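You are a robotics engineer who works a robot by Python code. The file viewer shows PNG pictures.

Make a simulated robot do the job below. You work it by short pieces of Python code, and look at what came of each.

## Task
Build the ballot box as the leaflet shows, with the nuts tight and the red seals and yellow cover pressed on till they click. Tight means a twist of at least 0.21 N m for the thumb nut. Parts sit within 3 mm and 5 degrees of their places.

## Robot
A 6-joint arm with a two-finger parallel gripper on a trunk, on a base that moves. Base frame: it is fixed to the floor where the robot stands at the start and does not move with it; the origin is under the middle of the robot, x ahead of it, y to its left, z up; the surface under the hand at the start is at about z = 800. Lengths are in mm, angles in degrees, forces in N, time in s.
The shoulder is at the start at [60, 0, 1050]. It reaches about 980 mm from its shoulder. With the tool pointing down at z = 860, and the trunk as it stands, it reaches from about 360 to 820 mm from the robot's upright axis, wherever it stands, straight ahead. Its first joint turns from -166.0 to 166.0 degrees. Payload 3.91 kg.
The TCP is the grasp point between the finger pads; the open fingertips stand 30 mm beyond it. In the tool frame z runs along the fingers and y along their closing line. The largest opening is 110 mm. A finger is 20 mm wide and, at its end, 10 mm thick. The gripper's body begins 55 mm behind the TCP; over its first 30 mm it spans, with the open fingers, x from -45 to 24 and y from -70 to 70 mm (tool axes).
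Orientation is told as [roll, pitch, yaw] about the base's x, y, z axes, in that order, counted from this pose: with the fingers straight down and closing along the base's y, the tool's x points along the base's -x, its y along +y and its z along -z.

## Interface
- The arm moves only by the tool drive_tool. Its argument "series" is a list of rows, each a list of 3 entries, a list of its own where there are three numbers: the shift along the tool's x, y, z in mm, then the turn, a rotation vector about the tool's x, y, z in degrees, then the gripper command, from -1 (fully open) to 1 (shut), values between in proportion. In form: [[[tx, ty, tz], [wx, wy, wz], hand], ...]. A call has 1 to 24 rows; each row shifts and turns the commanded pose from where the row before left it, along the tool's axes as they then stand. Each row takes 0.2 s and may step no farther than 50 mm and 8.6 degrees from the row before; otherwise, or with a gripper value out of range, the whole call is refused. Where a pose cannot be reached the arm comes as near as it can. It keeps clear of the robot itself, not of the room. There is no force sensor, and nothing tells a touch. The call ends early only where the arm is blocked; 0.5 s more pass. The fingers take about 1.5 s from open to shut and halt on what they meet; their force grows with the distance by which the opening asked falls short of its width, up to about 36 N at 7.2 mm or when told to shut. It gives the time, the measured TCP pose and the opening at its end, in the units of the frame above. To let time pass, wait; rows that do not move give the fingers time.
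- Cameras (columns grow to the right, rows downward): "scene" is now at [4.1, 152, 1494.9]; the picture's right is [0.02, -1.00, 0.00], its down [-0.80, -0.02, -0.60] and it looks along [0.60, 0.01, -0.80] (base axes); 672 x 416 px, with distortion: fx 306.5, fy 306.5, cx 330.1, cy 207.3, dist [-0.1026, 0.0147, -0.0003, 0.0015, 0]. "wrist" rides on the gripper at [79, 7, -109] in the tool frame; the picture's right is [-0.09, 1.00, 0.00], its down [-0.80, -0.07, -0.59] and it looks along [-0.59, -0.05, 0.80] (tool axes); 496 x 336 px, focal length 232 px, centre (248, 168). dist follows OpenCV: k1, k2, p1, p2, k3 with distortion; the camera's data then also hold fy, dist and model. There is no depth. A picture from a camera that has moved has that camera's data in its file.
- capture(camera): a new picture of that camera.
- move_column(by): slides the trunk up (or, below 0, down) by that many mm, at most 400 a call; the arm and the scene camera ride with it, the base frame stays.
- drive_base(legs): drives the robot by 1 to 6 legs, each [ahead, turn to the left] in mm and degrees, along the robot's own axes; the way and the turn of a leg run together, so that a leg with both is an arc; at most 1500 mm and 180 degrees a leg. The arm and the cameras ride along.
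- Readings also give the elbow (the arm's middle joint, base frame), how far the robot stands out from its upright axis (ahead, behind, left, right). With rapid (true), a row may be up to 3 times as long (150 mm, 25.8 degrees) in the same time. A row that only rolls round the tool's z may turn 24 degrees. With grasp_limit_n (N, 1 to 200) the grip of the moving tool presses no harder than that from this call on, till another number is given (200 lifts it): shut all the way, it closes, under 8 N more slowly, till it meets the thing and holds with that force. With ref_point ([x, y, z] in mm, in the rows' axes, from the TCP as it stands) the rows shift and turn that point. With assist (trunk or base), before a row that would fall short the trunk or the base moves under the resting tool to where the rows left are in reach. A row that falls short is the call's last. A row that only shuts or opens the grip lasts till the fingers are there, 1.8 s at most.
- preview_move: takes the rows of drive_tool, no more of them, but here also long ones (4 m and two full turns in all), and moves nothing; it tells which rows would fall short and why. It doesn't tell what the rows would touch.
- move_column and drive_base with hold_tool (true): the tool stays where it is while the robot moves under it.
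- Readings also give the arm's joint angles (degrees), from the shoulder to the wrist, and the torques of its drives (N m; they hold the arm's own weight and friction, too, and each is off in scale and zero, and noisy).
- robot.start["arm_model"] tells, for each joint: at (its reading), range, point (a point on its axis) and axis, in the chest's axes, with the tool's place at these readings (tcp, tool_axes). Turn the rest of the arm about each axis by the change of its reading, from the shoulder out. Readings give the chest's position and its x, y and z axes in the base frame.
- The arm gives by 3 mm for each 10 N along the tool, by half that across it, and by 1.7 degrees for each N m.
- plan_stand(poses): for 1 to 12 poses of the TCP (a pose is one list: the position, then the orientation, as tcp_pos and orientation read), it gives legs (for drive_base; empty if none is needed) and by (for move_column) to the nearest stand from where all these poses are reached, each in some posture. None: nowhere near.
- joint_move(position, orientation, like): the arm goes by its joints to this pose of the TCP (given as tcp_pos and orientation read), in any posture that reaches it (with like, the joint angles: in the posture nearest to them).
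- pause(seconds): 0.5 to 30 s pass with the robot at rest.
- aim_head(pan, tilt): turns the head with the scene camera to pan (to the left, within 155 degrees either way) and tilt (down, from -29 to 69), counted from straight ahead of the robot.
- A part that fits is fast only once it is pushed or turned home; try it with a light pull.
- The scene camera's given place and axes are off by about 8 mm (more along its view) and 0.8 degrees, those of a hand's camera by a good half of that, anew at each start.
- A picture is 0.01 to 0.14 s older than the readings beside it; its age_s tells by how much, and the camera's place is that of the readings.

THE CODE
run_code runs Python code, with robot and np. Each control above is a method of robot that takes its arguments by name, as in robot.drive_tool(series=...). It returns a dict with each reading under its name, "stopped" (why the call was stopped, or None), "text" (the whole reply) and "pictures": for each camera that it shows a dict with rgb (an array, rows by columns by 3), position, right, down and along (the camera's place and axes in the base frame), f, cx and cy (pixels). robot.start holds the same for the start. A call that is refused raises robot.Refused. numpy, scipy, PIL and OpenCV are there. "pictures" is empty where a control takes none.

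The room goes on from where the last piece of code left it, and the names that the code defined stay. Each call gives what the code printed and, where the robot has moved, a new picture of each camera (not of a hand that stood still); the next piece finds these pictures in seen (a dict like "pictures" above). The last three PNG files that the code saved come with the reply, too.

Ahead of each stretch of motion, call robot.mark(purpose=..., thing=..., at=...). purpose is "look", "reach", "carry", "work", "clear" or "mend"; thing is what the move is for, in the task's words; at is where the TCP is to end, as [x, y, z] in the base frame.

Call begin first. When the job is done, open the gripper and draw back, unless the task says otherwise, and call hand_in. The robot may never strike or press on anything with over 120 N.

Request:
begin()

```text
The code runs in /workdir/runs/start0.
t: 0.0
tcp_pos: [410.4, -116.4, 1127.4]
orientation: [-0.1, 0.0, 0.0]
finger_gap: 109.9
joint angles: [18.6, -2.9, 0.0, 117.3, 0.0, 65.6, -18.6]
joint torques: [-0.06, -9.0, 0.04, -7.69, -0.04, 0.05, -0.06]
elbow: [77.8, -6.9, 1453.3]
trunk travel left (down, up): [-475.0, 135.0]
robot x, y, heading: [1.4, -0.3, 0.1]
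stands out: [462.0, 260.0, 263.0, 263.0]
chest position: [1.1, -0.3, 1050.6]
chest axes: [[1.0, 0.0, 0.0], [0.0, 1.0, 0.0], [0.0, 0.0, 1.0]]
head pan, tilt: [1.4, 52.8]
at 0 s; pictures: scene, wrist
```

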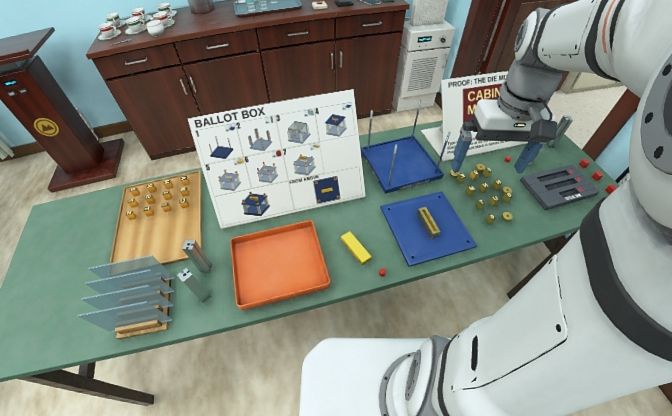

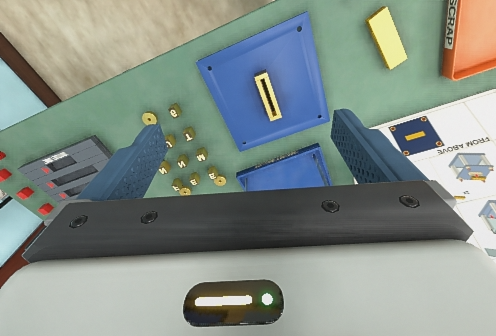

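```python
import cv2, json
from PIL import Image
S=robot.start
print({k:v for k,v in S.items() if k not in('pictures',)})
for n,p in S['pictures'].items():
    print(n,{k:v for k,v in p.items() if k!='rgb'})
def crop(p,box,scale,name):
    im=Image.fromarray(p['rgb'] if isinstance(p,dict) else p).crop(box)
    im=im.resize((int(im.width*scale),int(im.height*scale)),Image.BICUBIC)
    im.save(name)
P=S['pictures']['scene']
crop(P,(180,80,380,235),6,'a.png')
crop(P,(350,80,640,280),4.5,'b.png')
crop(P,(60,160,340,350),4.5,'c.png')
```

```text
{'stopped': None, 'text': 't: 0.0\ntcp_pos: [410.4, -116.4, 1127.4]\norientation: [-0.1, 0.0, 0.0]\nfinger_gap: 109.9\njoint angles: [18.6, -2.9, 0.0, 117.3, 0.0, 65.6, -18.6]\njoint torques: [-0.06, -9.0, 0.04, -7.69, -0.04, 0.05, -0.06]\nelbow: [77.8, -6.9, 1453.3]\ntrunk travel left (down, up): [-475.0, 135.0]\nrobot x, y, heading: [1.4, -0.3, 0.1]\nstands out: [462.0, 260.0, 263.0, 263.0]\nchest position: [1.1, -0.3, 1050.6]\nchest axes: [[1.0, 0.0, 0.0], [0.0, 1.0, 0.0], [0.0, 0.0, 1.0]]\nhead pan, tilt: [1.4, 52.8]', 't': 0.0, 'tcp_pos': [410.4, -116.4, 1127.4], 'orientation': [-0.1, 0.0, 0.0], 'finger_gap': 109.9, 'joint angles': [18.6, -2.9, 0.0, 117.3, 0.0, 65.6, -18.6], 'joint torques': [-0.06, -9.0, 0.04, -7.69, -0.04, 0.05, -0.06], 'elbow': [77.8, -6.9, 1453.3], 'trunk travel left (down, up)': [-475.0, 135.0], 'robot x, y, heading': [1.4, -0.3, 0.1], 'stands out': [462.0, 260.0, 263.0, 263.0], 'chest position': [1.1, -0.3, 1050.6], 'chest axes': [[1.0, 0.0, 0.0], [0.0, 1.0, 0.0], [0.0, 0.0, 1.0]], 'head pan, tilt': [1.4, 52.8], 'arm_model': {'at': [18.59, -2.91, 0.0, 117.31, -0.03, 65.59, -18.56], 'range': [[-164.0, 164.0], [-84.0, 118.0], [0.0, 0.0], [2.0, 147.0], [-164.0, 164.0], [-115.0, 115.0], [-172.0, 172.0]], 'point':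 [[60.0, 0.0, -159.8], [60.0, 0.0, 0.2], [54.2, 1.9, 120.0], [76.4, -5.6, 401.6], [193.4, -44.9, 387.1], [410.6, -118.0, 283.2], [410.6, -118.0, 213.2]], 'axis': [[0.0, 0.0, -1.0], [0.3188, 0.9478, 0.0], [0.0, 0.0, 0.0], [0.3188, 0.9478, 0.0], [0.8632, -0.2904, -0.413], [0.3186, 0.9479, -0.0004], [0.0002, -0.0005, -1.0]], 'slides': [False, False, False, False, False, False, False], 'tcp': [410.7, -118.1, 78.2], 'tool_axes': [[-1.0, 0.0004, -0.0002], [0.0004, 1.0, -0.0005], [0.0002, -0.0005, -1.0]]}}
scene {'position': array([   4.1,  152. , 1494.9]), 'right': array([ 0.0248, -0.9997,  0.    ]), 'down': array([-0.7967, -0.0198, -0.604 ]), 'along': array([ 0.6039,  0.015 , -0.7969]), 'f': 306.5, 'cx': 330.1, 'cy': 207.3, 'fy': 306.5, 'dist': array([-0.1026,  0.0147, -0.0003,  0.0015,  0.    ]), 'model': 'radial', 'age_s': 0.134}
wrist {'position': array([ 331.2, -111.4, 1235.9]), 'right': array([8.850e-02, 9.961e-01, 1.000e-04]), 'down': array([ 0.8003, -0.071 ,  0.5953]), 'along': array([ 0.593 , -0.0525, -0.8035]), 'f': 232.4, 'cx': 248.0, 'cy': 168.0, 'age_s': 0.125}
at 0 s; pictures: a.png, b.png, c.png
```

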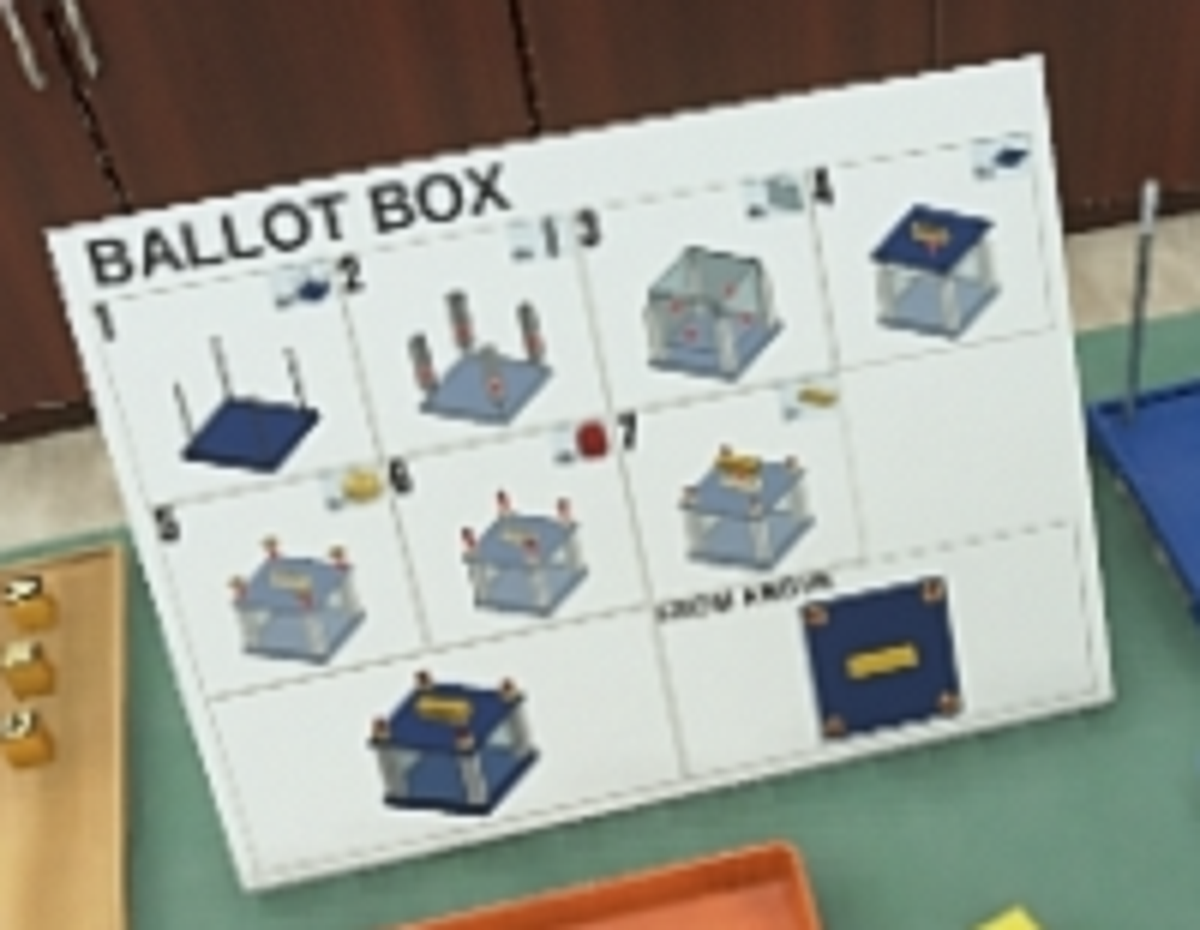

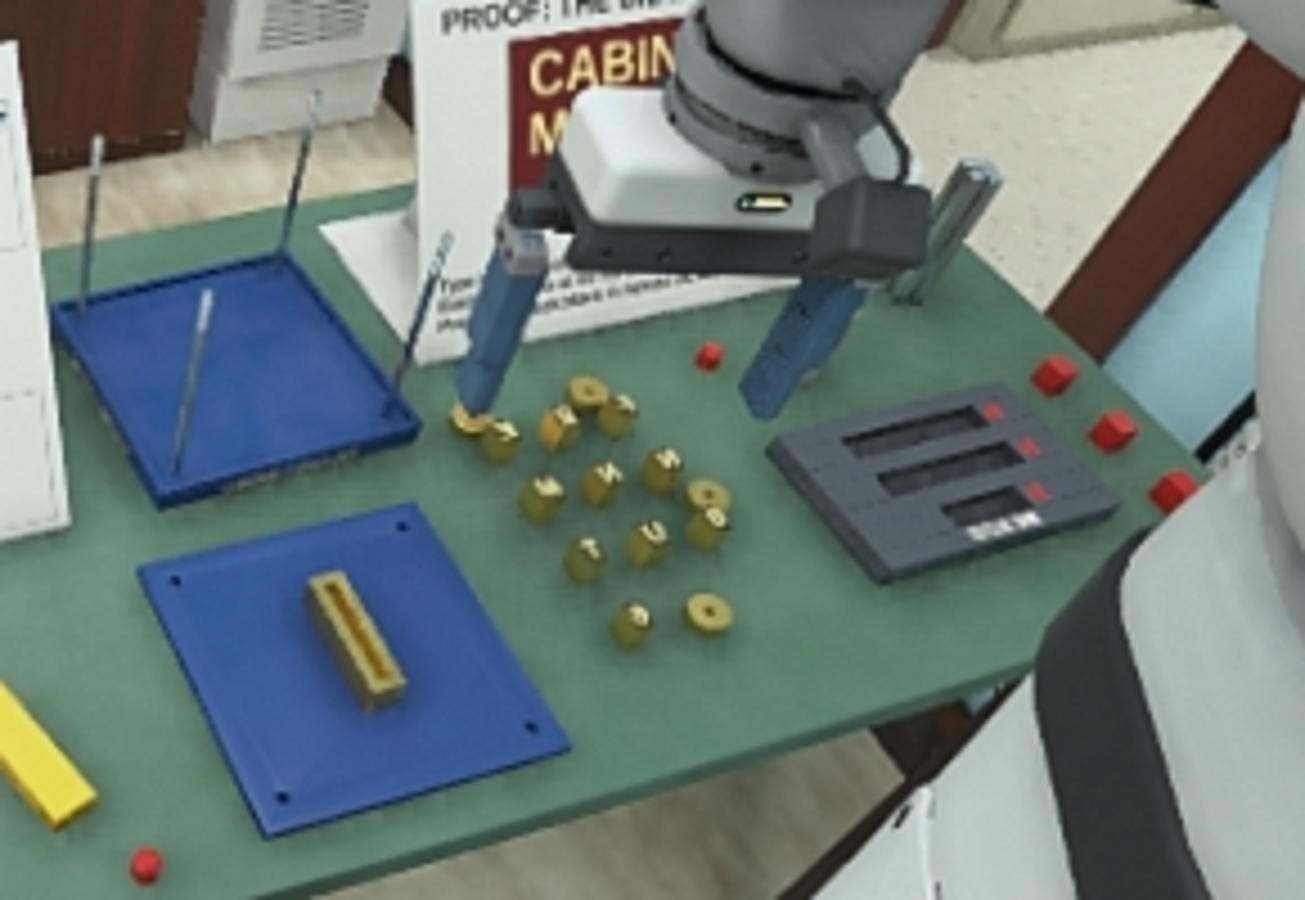

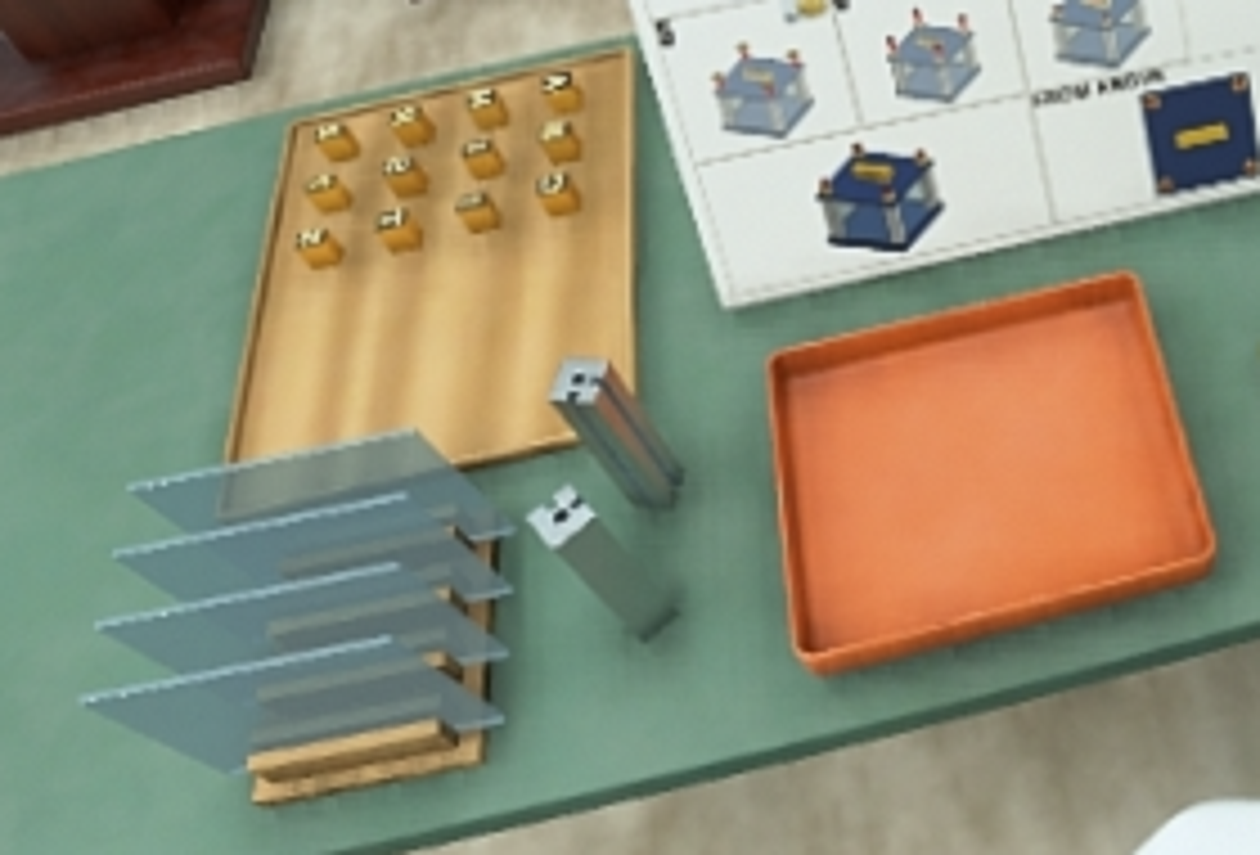

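```python
from scipy.spatial.transform import Rotation as Rot
def camK(p):
    return np.array([[p['f'],0,p['cx']],[0,p.get('fy',p['f']),p['cy']],[0,0,1.]])
def camD(p):
    return np.array(p.get('dist',[0,0,0,0,0]),float)
def camR(p):
    R=np.array([p['right'],p['down'],p['along']],float)
    u,s,vt=np.linalg.svd(R); return u@vt
def proj(p,X):
    X=np.atleast_2d(np.array(X,float))
    c=(X-p['position'])@camR(p).T
    x=c[:,0]/c[:,2]; y=c[:,1]/c[:,2]
    k1,k2,p1,p2,k3=camD(p)
    r2=x*x+y*y; rad=1+k1*r2+k2*r2**2+k3*r2**3
    xd=x*rad+2*p1*x*y+p2*(r2+2*x*x); yd=y*rad+p1*(r2+2*y*y)+2*p2*x*y
    return np.stack([p['f']*xd+p['cx'],p.get('fy',p['f'])*yd+p['cy']],1)
def ray(p,uv):
    uv=np.array(uv,float).reshape(-1,1,2)
    n=cv2.undistortPointsIter(uv,camK(p),camD(p),None,None,(cv2.TERM_CRITERIA_COUNT|cv2.TERM_CRITERIA_EPS,50,1e-9)).reshape(-1,2)
    d=np.c_[n,np.ones(len(n))]@camR(p)
    return d/np.linalg.norm(d,axis=1,keepdims=True)
def onz(p,uv,z):
    d=ray(p,uv); t=(z-p['position'][2])/d[:,2]
    return p['position']+d*t[:,None]
def tri(obs):
    A=np.zeros((3,3));b=np.zeros(3)
    for p,uv in obs:
        d=ray(p,uv)[0];M=np.eye(3)-np.outer(d,d);A+=M;b+=M@p['position']
    X=np.linalg.solve(A,b)
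    return X,[np.round(proj(p,X)[0]-uv,1) for p,uv in obs]
def ortho(p,xr,yr,z,s,name=None,grid=50):
    xs=np.arange(xr[1],xr[0],-1/s); ys=np.arange(yr[1],yr[0],-1/s)
    Y,X=np.meshgrid(ys,xs)
    uv=proj(p,np.c_[X.ravel(),Y.ravel(),np.full(X.size,z)]).astype(np.float32)
    im=cv2.remap(p['rgb'],uv[:,0].reshape(X.shape),uv[:,1].reshape(X.shape),cv2.INTER_CUBIC)
    im=np.ascontiguousarray(im)
    if grid:
        for x in np.arange(np.ceil(xr[0]/grid)*grid,xr[1],grid):
            r=int(round((xr[1]-x)*s)); cv2.putText(im,str(int(x)),(2,r),0,0.45,(255,255,0),1)
            for y in np.arange(np.ceil(yr[0]/grid)*grid,yr[1],grid):
                c=int(round((yr[1]-y)*s)); cv2.drawMarker(im,(c,r),(255,255,0),cv2.MARKER_CROSS,6,1)
        for y in np.arange(np.ceil(yr[0]/grid)*grid,yr[1],grid):
            c=int(round((yr[1]-y)*s)); cv2.putText(im,str(int(y)),(c-12,12),0,0.45,(255,255,0),1)
    if name: Image.fromarray(im).save(name)
    return im
P0=S['pictures']['scene']; W0=S['pictures']['wrist']
ortho(P0,(150,900),(-900,900),800,0.9,'a.png',100)
crop(W0,(0,0,496,240),3,'b.png')
ortho(W0,(250,800),(-700,200),800,1.6,'c.png',50)
```

```text
at 0 s; pictures: a.png, b.png, c.png
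```

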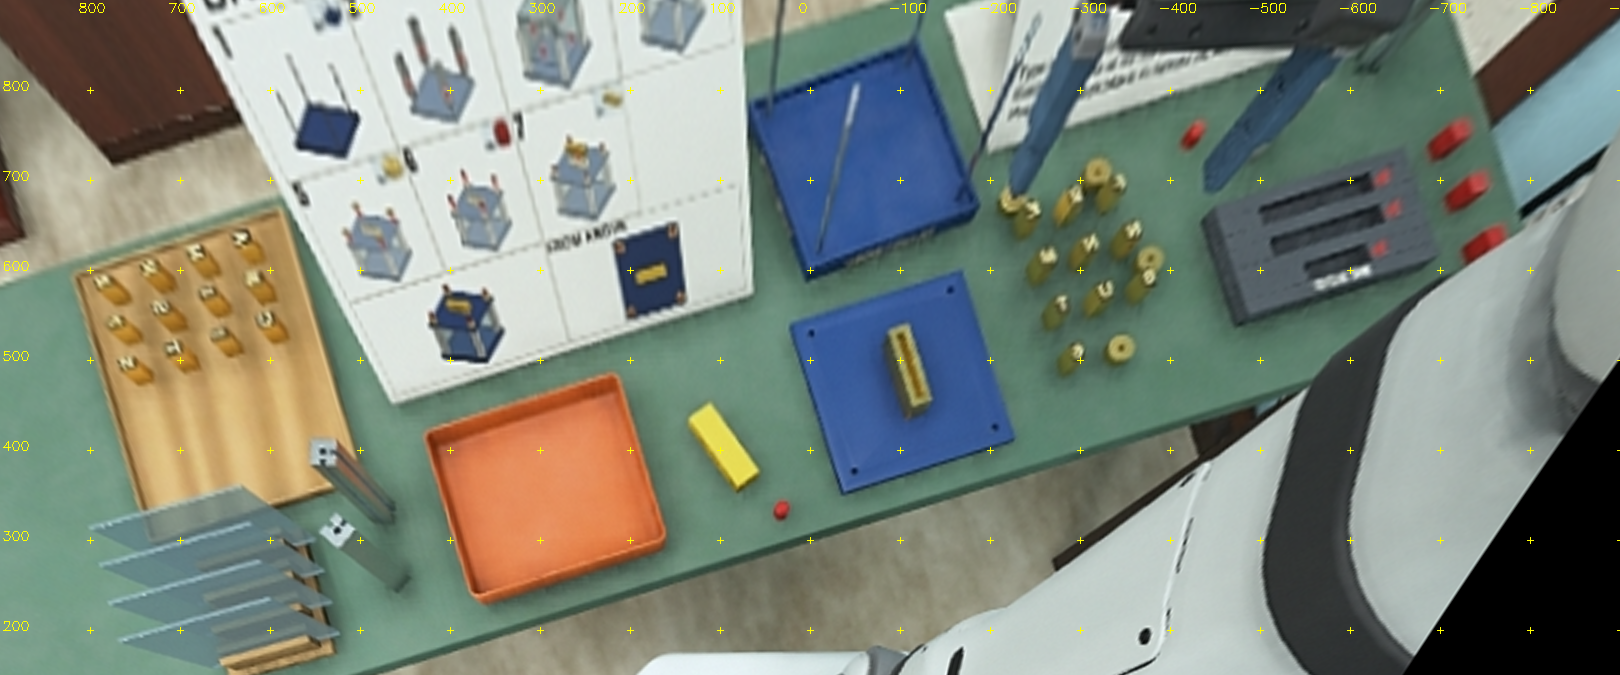

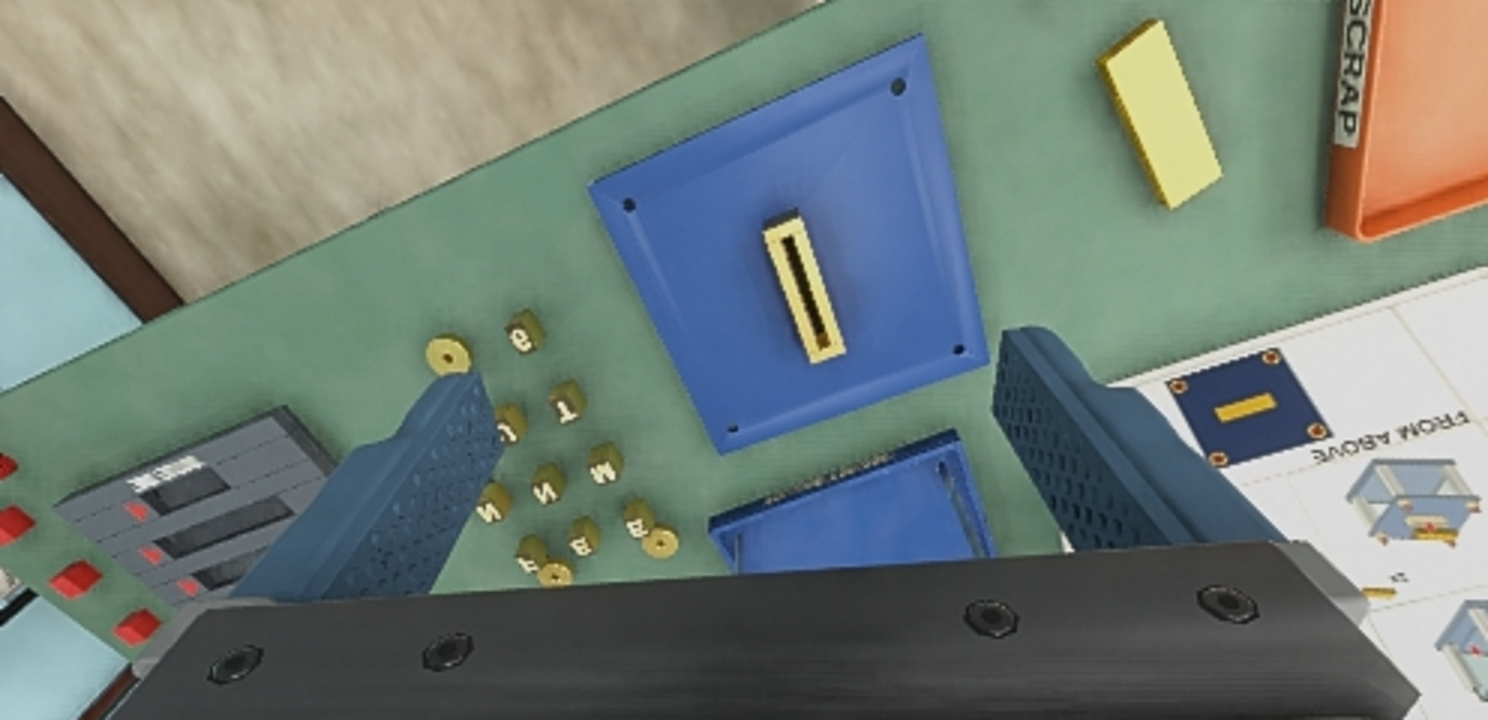

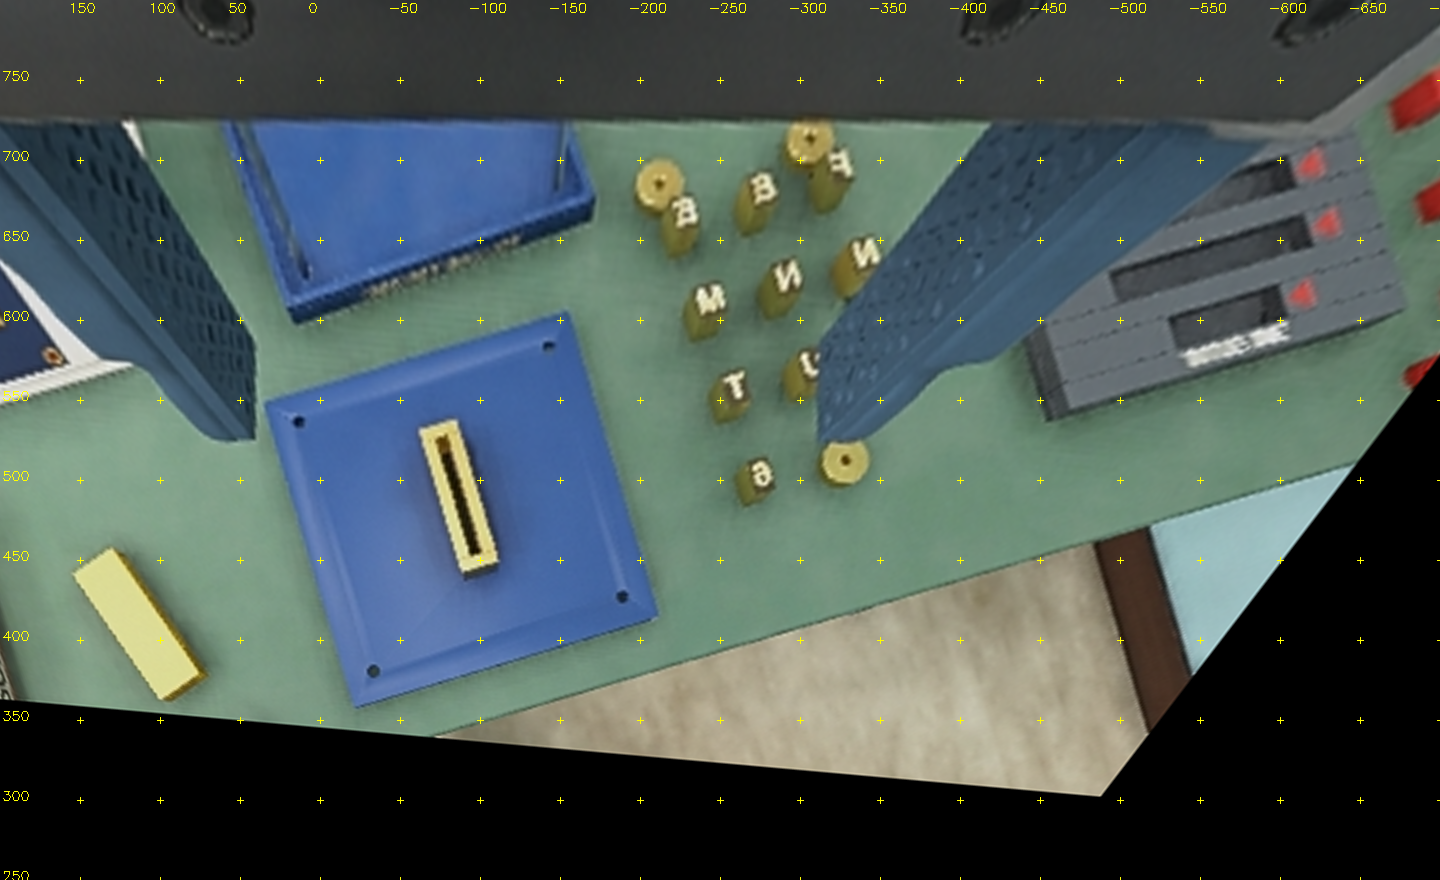

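```python
def px(o,s,xy): return np.array([o[0]+(xy[0]+.5)/s-.5,o[1]+(xy[1]+.5)/s-.5])
def height(p,b,t,z0):
    B=onz(p,b,z0)[0]; d=ray(p,t)[0]; c=p['position']
    s=((B-c)[:2]@d[:2])/(d[:2]@d[:2]); T=c+s*d
    return B.round(1),T.round(1)
o=(350,80)
for b,t in [((177,470),(207,292)),((395,398),(448,235)),((82,312),(98,138)),((280,262),(317,93)),((905,295),(980,170))]:
    print(height(P0,px(o,4.5,b),px(o,4.5,t),806))
o=(60,160)
for b,t in [((660,490),(580,380)),((650,610),(562,515)),((505,720),(388,638)),((232,773),(82,700)),((513,530),(414,430))]:
    print(height(P0,px(o,4.5,b),px(o,4.5,t),800))
# triangulate lid holes
for a,b in [((176,581),(959,349)),((403,526),(733,428)),((531,727),(629,205)),((282,797),(898,87)),((710,611),(448,357))]:
    print(tri([(P0,px((350,80),4.5,a)),(W0,px((0,0),3,b))]))
crop(P0,(165,230,225,310),12,'a.png')
crop(P0,(520,100,620,200),10,'b.png')
crop(W0,(370,100,496,210),9,'c.png')
```

```text
(array([618.1,  -9.5, 806. ]), array([619.5,  -4.1, 960.4]))
(array([ 690.5, -170.9,  806. ]), array([ 692.7, -166.3,  949.1]))
(array([771.8,  46. , 806. ]), array([772.3,  49.8, 957.3]))
(array([ 834. , -109.6,  806. ]), array([ 835.3, -105.3,  954.8]))
(array([ 823.5, -614.1,  806. ]), array([ 827.9, -609.3,  923.9]))
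(array([329.4, 472.5, 800. ]), array([329.4, 472.5, 921.2]))
(array([259.5, 460.1, 800. ]), array([258.7, 460.8, 919.6]))
(array([196.6, 522.3, 800. ]), array([195.1, 523.1, 921.5]))
(array([158.6, 662.1, 800. ]), array([157.3, 662.5, 917.9]))
(array([301.2, 550.8, 800. ]), array([300.4, 551.4, 917.1]))
(array([521.11170525,   4.68676675, 820.16534445]), [array([-0.9, -1.9]), array([-1.5, -2.7])])
(array([ 563.05989235, -143.12965575,  826.04695541]), [array([-1. , -1.6]), array([-1.5, -2.2])])
(array([ 418.61910766, -190.23061378,  819.60261381]), [array([-2.3, -1.5]), array([-3.5, -2.5])])
(array([374.33279577, -40.3368526 , 815.71119719]), [array([-1.8, -1.9]), array([-2.8, -3.3])])
(array([ 497.74487552, -320.98042386,  826.10931208]), [array([-2.5, -0.9]), array([-3.7, -1.4])])
at 0 s; pictures: a.png, b.png, c.png
```

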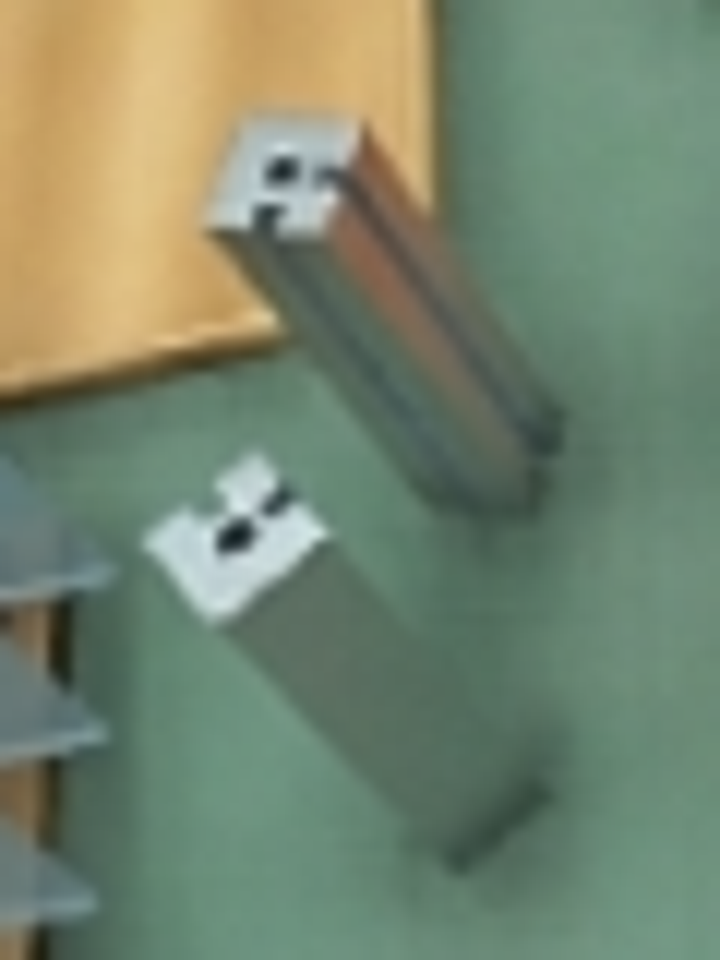

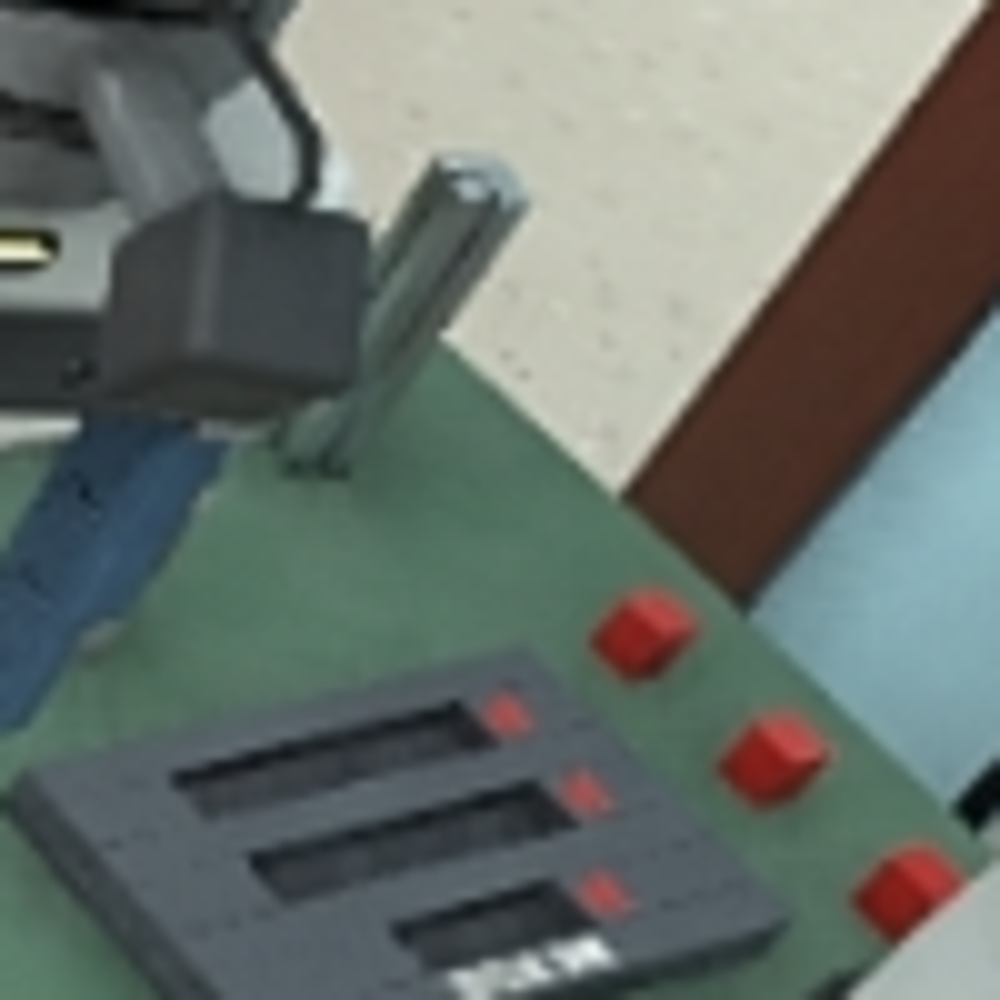

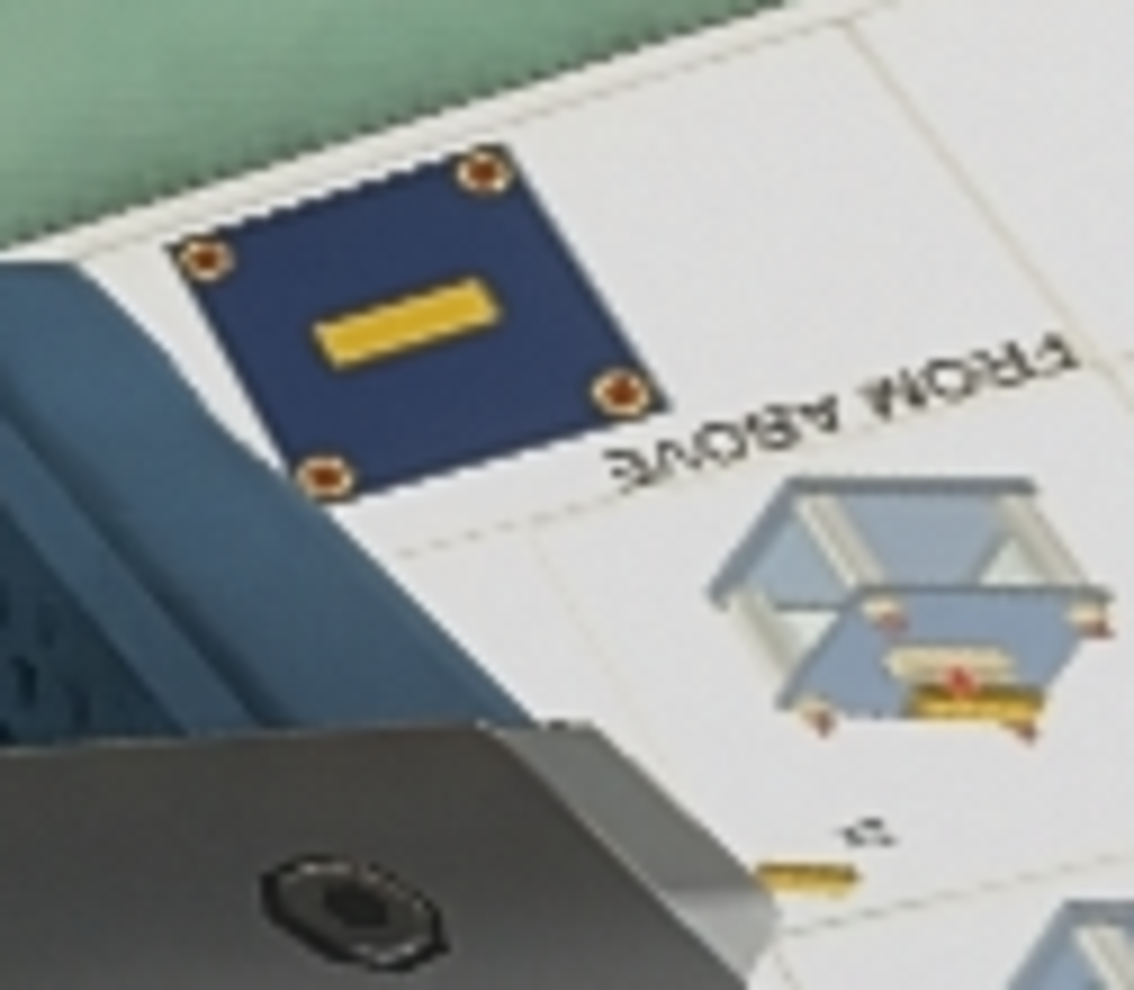

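```python
e=onz(P0,[(0,378),(150,340),(400,280),(550,240)],800); print(e.round(0))
th=np.degrees(np.arctan2(e[-1,0]-e[0,0],-(e[-1,1]-e[0,1])));print('table',th)
TH=np.radians(th); U=np.array([np.cos(TH),np.sin(TH),0]); V=np.array([-np.sin(TH),np.cos(TH),0])
uv=lambda X:(round(float(np.dot(X[:2],U[:2]))),round(float(np.dot(X[:2],V[:2]))))
print([uv(x) for x in e])
# leaflet
bl,br=onz(P0,[(220.5,228),(365,196)],802)
dv=(bl-br)/np.linalg.norm(bl-br);print(bl,br,np.linalg.norm(bl-br),uv(bl),uv(br))
for b,t in((bl,(188,118)),(br,(353.5,89))):
    d=ray(P0,t)[0]; s=((b-P0['position'])@dv)/(d@dv); T=P0['position']+s*d; print(T.round(),uv(T),np.linalg.norm(T-b))
b=onz(P0,[(442,160)],800)[0]; print('sign',b,uv(b), height(P0,(442,160),(441,79),800))
print('legs',[uv(x) for x in onz(P0,[(510,297),(153,402)],0)])
print('chassis',[onz(P0,[(325,339),(303,370),(400,340)],z).round() for z in (200,300,400)])
for pos in ([300,0,835],[330,0,835],[280,0,835],[250,200,835],[800,0,1100],[760,0,1100]):
    d=np.array(pos)-np.array(S['tcp_pos'])
    r=robot.preview_move(series=[[[-d[0],d[1],-d[2]],[0,0,0],-1]])
    print(pos,r['text'])
```

```text
[[  32.  895.  800.]
 [ 147.  560.  800.]
 [ 313.  -10.  800.]
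 [ 432. -445.  800.]]
table 16.629254497841025
[(287, 848), (302, 494), (297, -99), (287, -550)]
[450.56601901 463.34429851 802.        ] [573.07354906  64.14902533 802.        ] 417.57030671434035 (564, 315) (567, -103)
[ 595.  508. 1058.] (716, 316) 297.21552664170855
[ 721.  109. 1058.] (722, -101) 298.7083862792351
sign [ 734.14070175 -196.47640984  800.        ] (647, -398) (array([ 734.1, -196.5,  800. ]), array([ 760.6, -123.9, 1071. ]))
legs [(332, -900), (314, 876)]
chassis [array([[ 314.,  181.,  200.],
       [ 194.,  262.,  200.],
       [ 315., -124.,  200.]]), array([[ 290.,  179.,  300.],
       [ 179.,  254.,  300.],
       [ 291., -103.,  300.]]), array([[266., 176., 400.],
       [164., 245., 400.],
       [267., -81., 400.]])]
[300, 0, 835] would fall short: row 1 (row 1: joint 3 at its end (1 is at the shoulder); short by 114.0 mm and 0.0 degrees; the last pose is in reach with the trunk moved by -200.0 mm; with assist the robot looks for a place from which the rows are in reach)
[330, 0, 835] would fall short: row 1 (row 1: joint 3 at its end (1 is at the shoulder); short by 70.0 mm and 0.0 degrees; the last pose is in reach with the trunk moved by -150.0 mm; with assist the robot looks for a place from which the rows are in reach)
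[280, 0, 835] would fall short: row 1 (row 1: joint 3 at its end (1 is at the shoulder); short by 134.0 mm and 0.0 degrees; no clear posture reaches the last pose from here; it does with the base -100.0 mm ahead and 0.0 to the left; it does with the tool turned by [-21.0, 21.0, 0.0] degrees about the base axes; with assist the robot looks for a place from which the rows are in reach)
[250, 200, 835] would fall short: row 1 (row 1: joint 3 at its end (1 is at the shoulder); short by 207.0 mm and 0.0 degrees; the last pose is in reach with the trunk moved by -150.0 mm; with assist the robot looks for a place from which the rows are in reach)
[800, 0, 1100] would fall short: row 1 (row 1: the arm is stretched; short by 11.0 mm and 0.0 degrees; the last pose is in reach with the trunk moved by 50.0 mm; with assist the robot looks for a place from which the rows are in reach)
[760, 0, 1100] every row is in reach
at 0 s; pictures: scene, wrist
```

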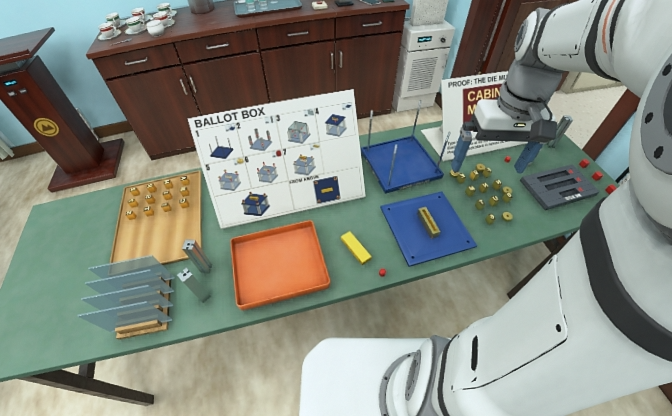

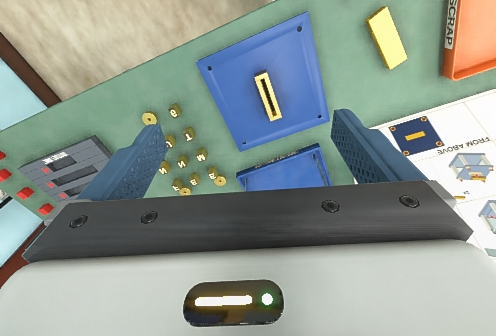

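```python
LOG=[]
def log(tag,r=None,pics=True):
    d={'tag':tag,'r':{k:v for k,v in r.items() if k not in('pictures','text')} if r else None}
    if pics:
        d['scene']=robot.capture(camera='scene')['pictures']['scene']
        c=robot.capture(camera='wrist'); d['wrist']=c['pictures']['wrist']
        d['c']={k:v for k,v in c.items() if k not in('pictures','text')}
    LOG.append(d); return d
LOG.append({'tag':'start','r':{k:v for k,v in S.items() if k not in('pictures','text')},'scene':P0,'wrist':W0})
A=50*U-430*V
b=np.degrees(np.arctan2(A[1],A[0]))
robot.mark(purpose='reach',thing='corner post',at=[735,-495,920])
r=robot.drive_base(legs=[[0,b],[float(np.linalg.norm(A)),0],[0,12-b]])
print(r['text'])
d=log('A',r); print(d['c'])
for n in('scene','wrist'): print({k:v for k,v in d[n].items() if k!='rgb'})
```

```text
t: 8.5
tcp_pos: [336.3, -792.8, 1127.7]
orientation: [0.1, 0.1, -51.7]
finger_gap: 109.9
joint angles: [18.4, -2.9, 0.0, 117.3, 0.1, 65.7, -18.4]
joint torques: [0.5, -8.39, -0.18, -7.61, -0.02, 0.05, -0.1]
elbow: [215.4, -460.6, 1452.2]
trunk travel left (down, up): [-475.0, 135.0]
robot x, y, heading: [178.1, -398.3, -51.7]
stands out: [462.0, 260.0, 263.0, 263.0]
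chest position: [170.8, -397.8, 1050.3]
chest axes: [[0.6209, -0.7839, 0.0], [0.7839, 0.6209, -0.0001], [0.0001, 0.0001, 1.0]]
head pan, tilt: [1.4, 52.8]
stopped in leg 3: the robot was blocked; the commanded pose is now the measured one
{'stopped': None, 'taken': ''}
{'position': array([ 293.8, -306.8, 1495.1]), 'right': array([-7.682e-01, -6.402e-01,  1.000e-04]), 'down': array([-0.5102,  0.6122, -0.6041]), 'along': array([ 0.3866, -0.4641, -0.7969]), 'f': 306.5, 'cx': 330.1, 'cy': 207.3, 'fy': 306.5, 'dist': array([-0.1026,  0.0147, -0.0003,  0.0015,  0.    ]), 'model': 'radial', 'age_s': 0.131}
{'position': array([ 292.2, -726.1, 1237.5]), 'right': array([0.8358, 0.549 , 0.0025]), 'down': array([ 0.4399, -0.6726,  0.595 ]), 'along': array([ 0.3283, -0.4962, -0.8038]), 'f': 232.4, 'cx': 248.0, 'cy': 168.0, 'age_s': 0.121}
at 8 s; pictures: scene, wrist
```

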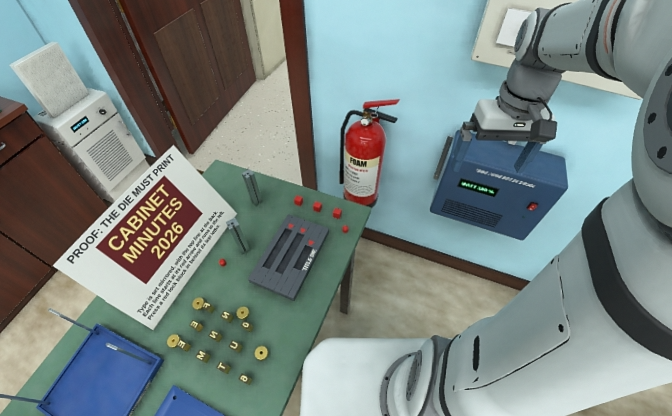

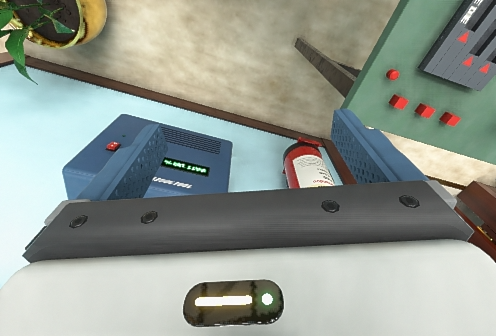

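```python
P1=LOG[-1]['scene'];W1=LOG[-1]['wrist']
crop(P1,(240,270,440,416),5,'a.png')
crop(P1,(140,150,380,400),4.5,'b.png')
robot.mark(purpose='look',thing='what blocked the base')
r=robot.aim_head(pan=100,tilt=69)
print(r['text'])
d=log('lookleft',r)
crop(d['scene'],(0,0,672,416),2,'c.png')
```

```text
t: 10.7
tcp_pos: [336.3, -792.8, 1127.7]
orientation: [0.1, 0.0, -51.7]
finger_gap: 109.9
joint angles: [18.4, -2.9, 0.0, 117.3, 0.1, 65.7, -18.4]
joint torques: [0.47, -8.9, -0.07, -7.46, -0.07, 0.04, -0.01]
elbow: [215.4, -460.6, 1452.2]
trunk travel left (down, up): [-475.0, 135.0]
robot x, y, heading: [178.1, -398.3, -51.7]
stands out: [462.0, 260.0, 263.0, 263.0]
chest position: [170.8, -397.8, 1050.3]
chest axes: [[0.6208, -0.7839, 0.0001], [0.7839, 0.6208, -0.0001], [0.0001, 0.0002, 1.0]]
head pan, tilt: [99.9, 68.8]
at 11 s; pictures: scene, wrist, a.png, b.png, c.png
```

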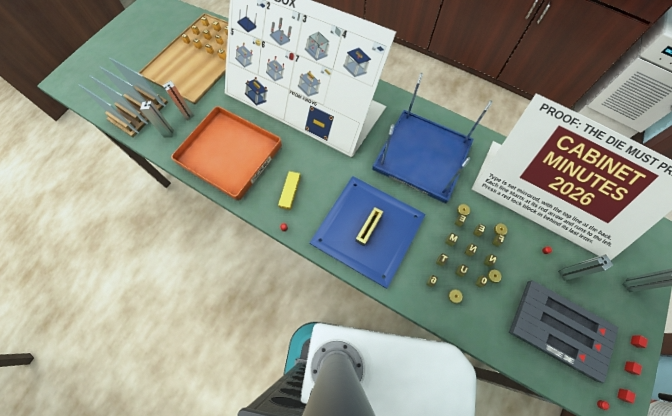

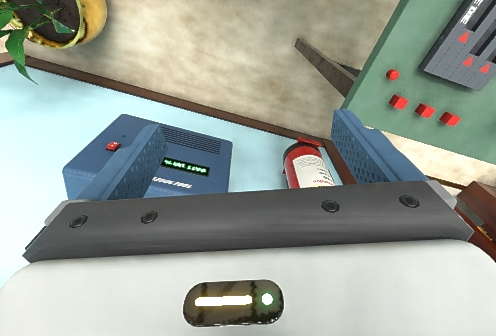

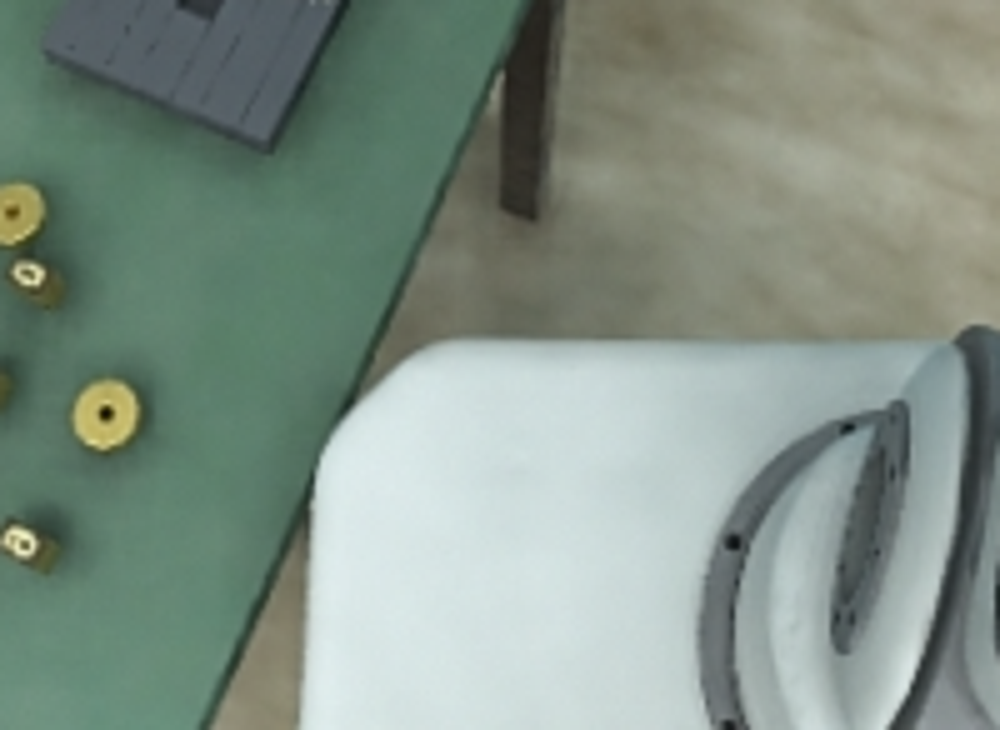

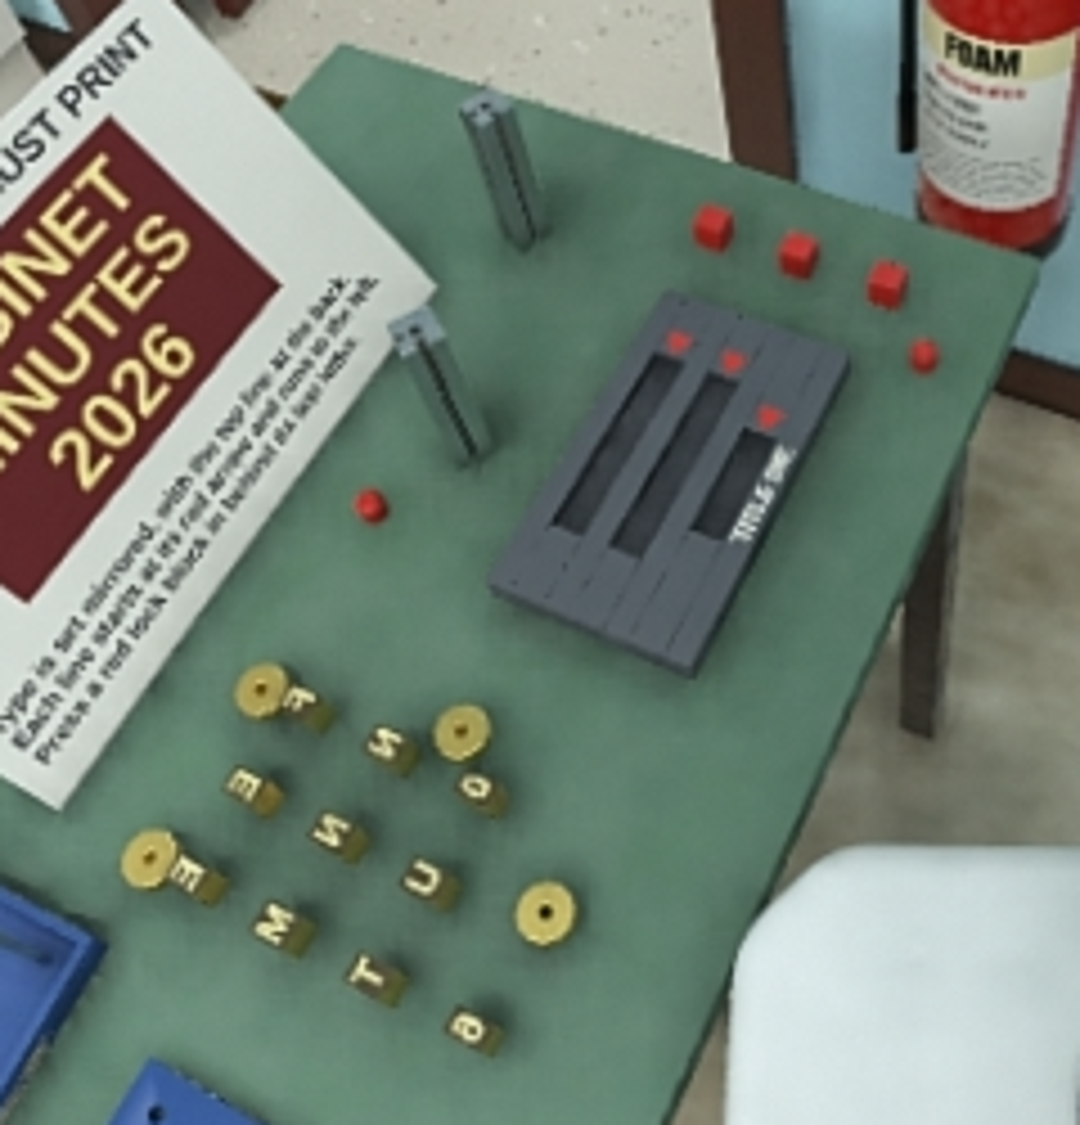

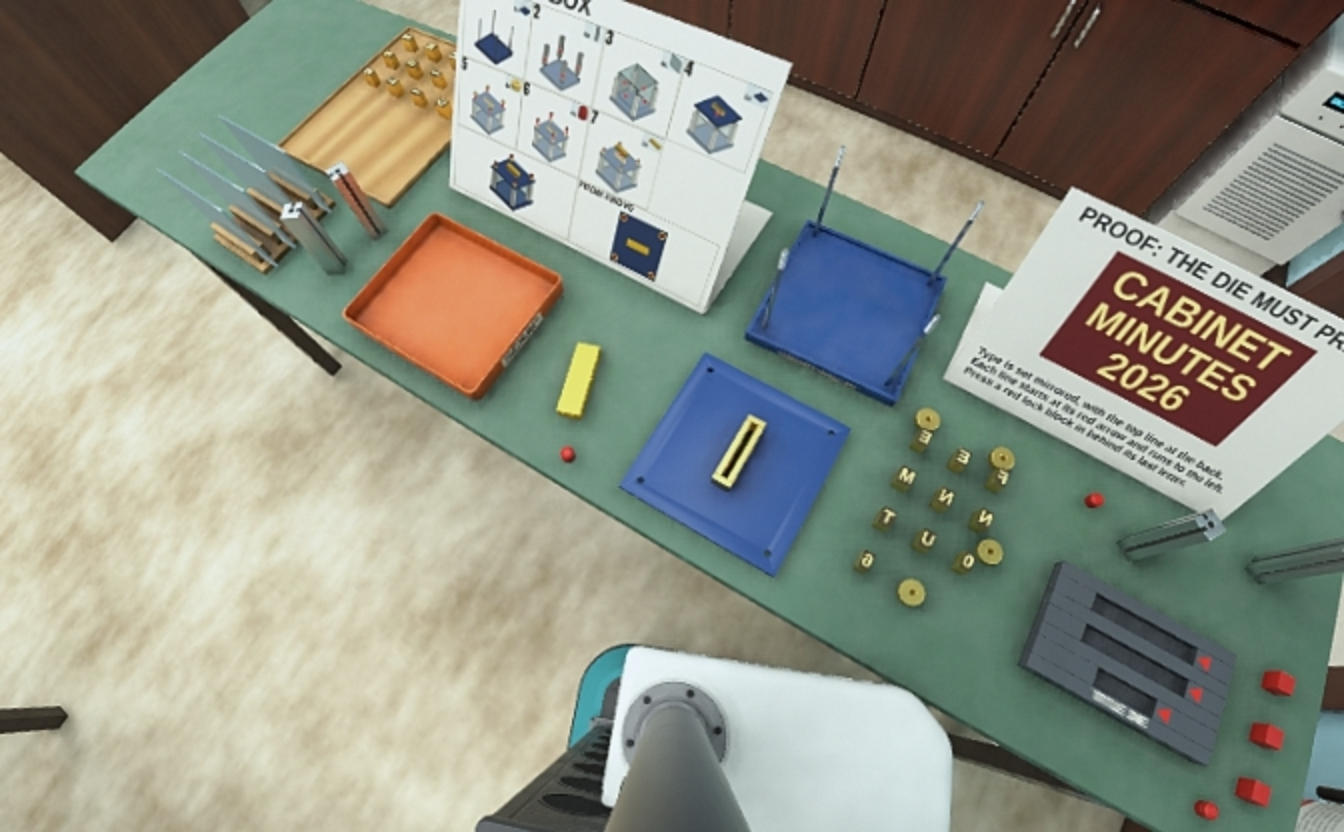

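```python
P2=LOG[-1]['scene']
ch=np.array([170.8,-397.8,0]); Rz=Rot.from_euler('z',-51.6,degrees=True).as_matrix()
for z in(780,820,860):
    X=onz(P1,[(302,400),(303,366),(312,348),(328,338),(400,339)],z); print(z,((X-ch)@Rz)[:,:2].round().tolist(),[uv(x) for x in X])
    X=onz(P2,[(315,324),(445,343),(466,355),(476,375),(476,410)],z); print(z,((X-ch)@Rz)[:,:2].round().tolist())
print([uv(x) for x in onz(P1,[(370,208),(340,290),(290,400)],800)])
print([uv(x) for x in onz(P2,[(39,87),(200,190),(400,315),(550,408)],800)])
a=ortho(P2,(100,1100),(-900,1000),800,0.85,'a.png',100)
b=ortho(P1,(350,1100),(-900,100),800,1.4,'b.png',50)
crop(P2,(30,0,260,200),5,'c.png')
```

```text
780 [[52.0, 212.0], [118.0, 214.0], [156.0, 197.0], [179.0, 162.0], [179.0, 0.0]] [(266, -400), (292, -460), (290, -502), (267, -536), (116, -596)]
780 [[-118.0, 205.0], [163.0, 211.0], [210.0, 193.0], [234.0, 156.0], [238.0, 88.0]]
820 [[49.0, 209.0], [112.0, 211.0], [148.0, 194.0], [169.0, 162.0], [169.0, 9.0]] [(262, -398), (287, -456), (285, -495), (262, -527), (121, -584)]
820 [[-116.0, 205.0], [149.0, 211.0], [193.0, 194.0], [216.0, 159.0], [220.0, 95.0]]
860 [[47.0, 205.0], [105.0, 207.0], [139.0, 192.0], [159.0, 161.0], [160.0, 17.0]] [(258, -397), (281, -451), (280, -488), (258, -518), (125, -572)]
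860 [[-114.0, 205.0], [135.0, 211.0], [176.0, 195.0], [197.0, 162.0], [201.0, 102.0]]
[(296, -905), (282, -645), (286, -389)]
[(296, 884), (306, 162), (305, -389), (297, -747)]
at 11 s; pictures: a.png, b.png, c.png
```

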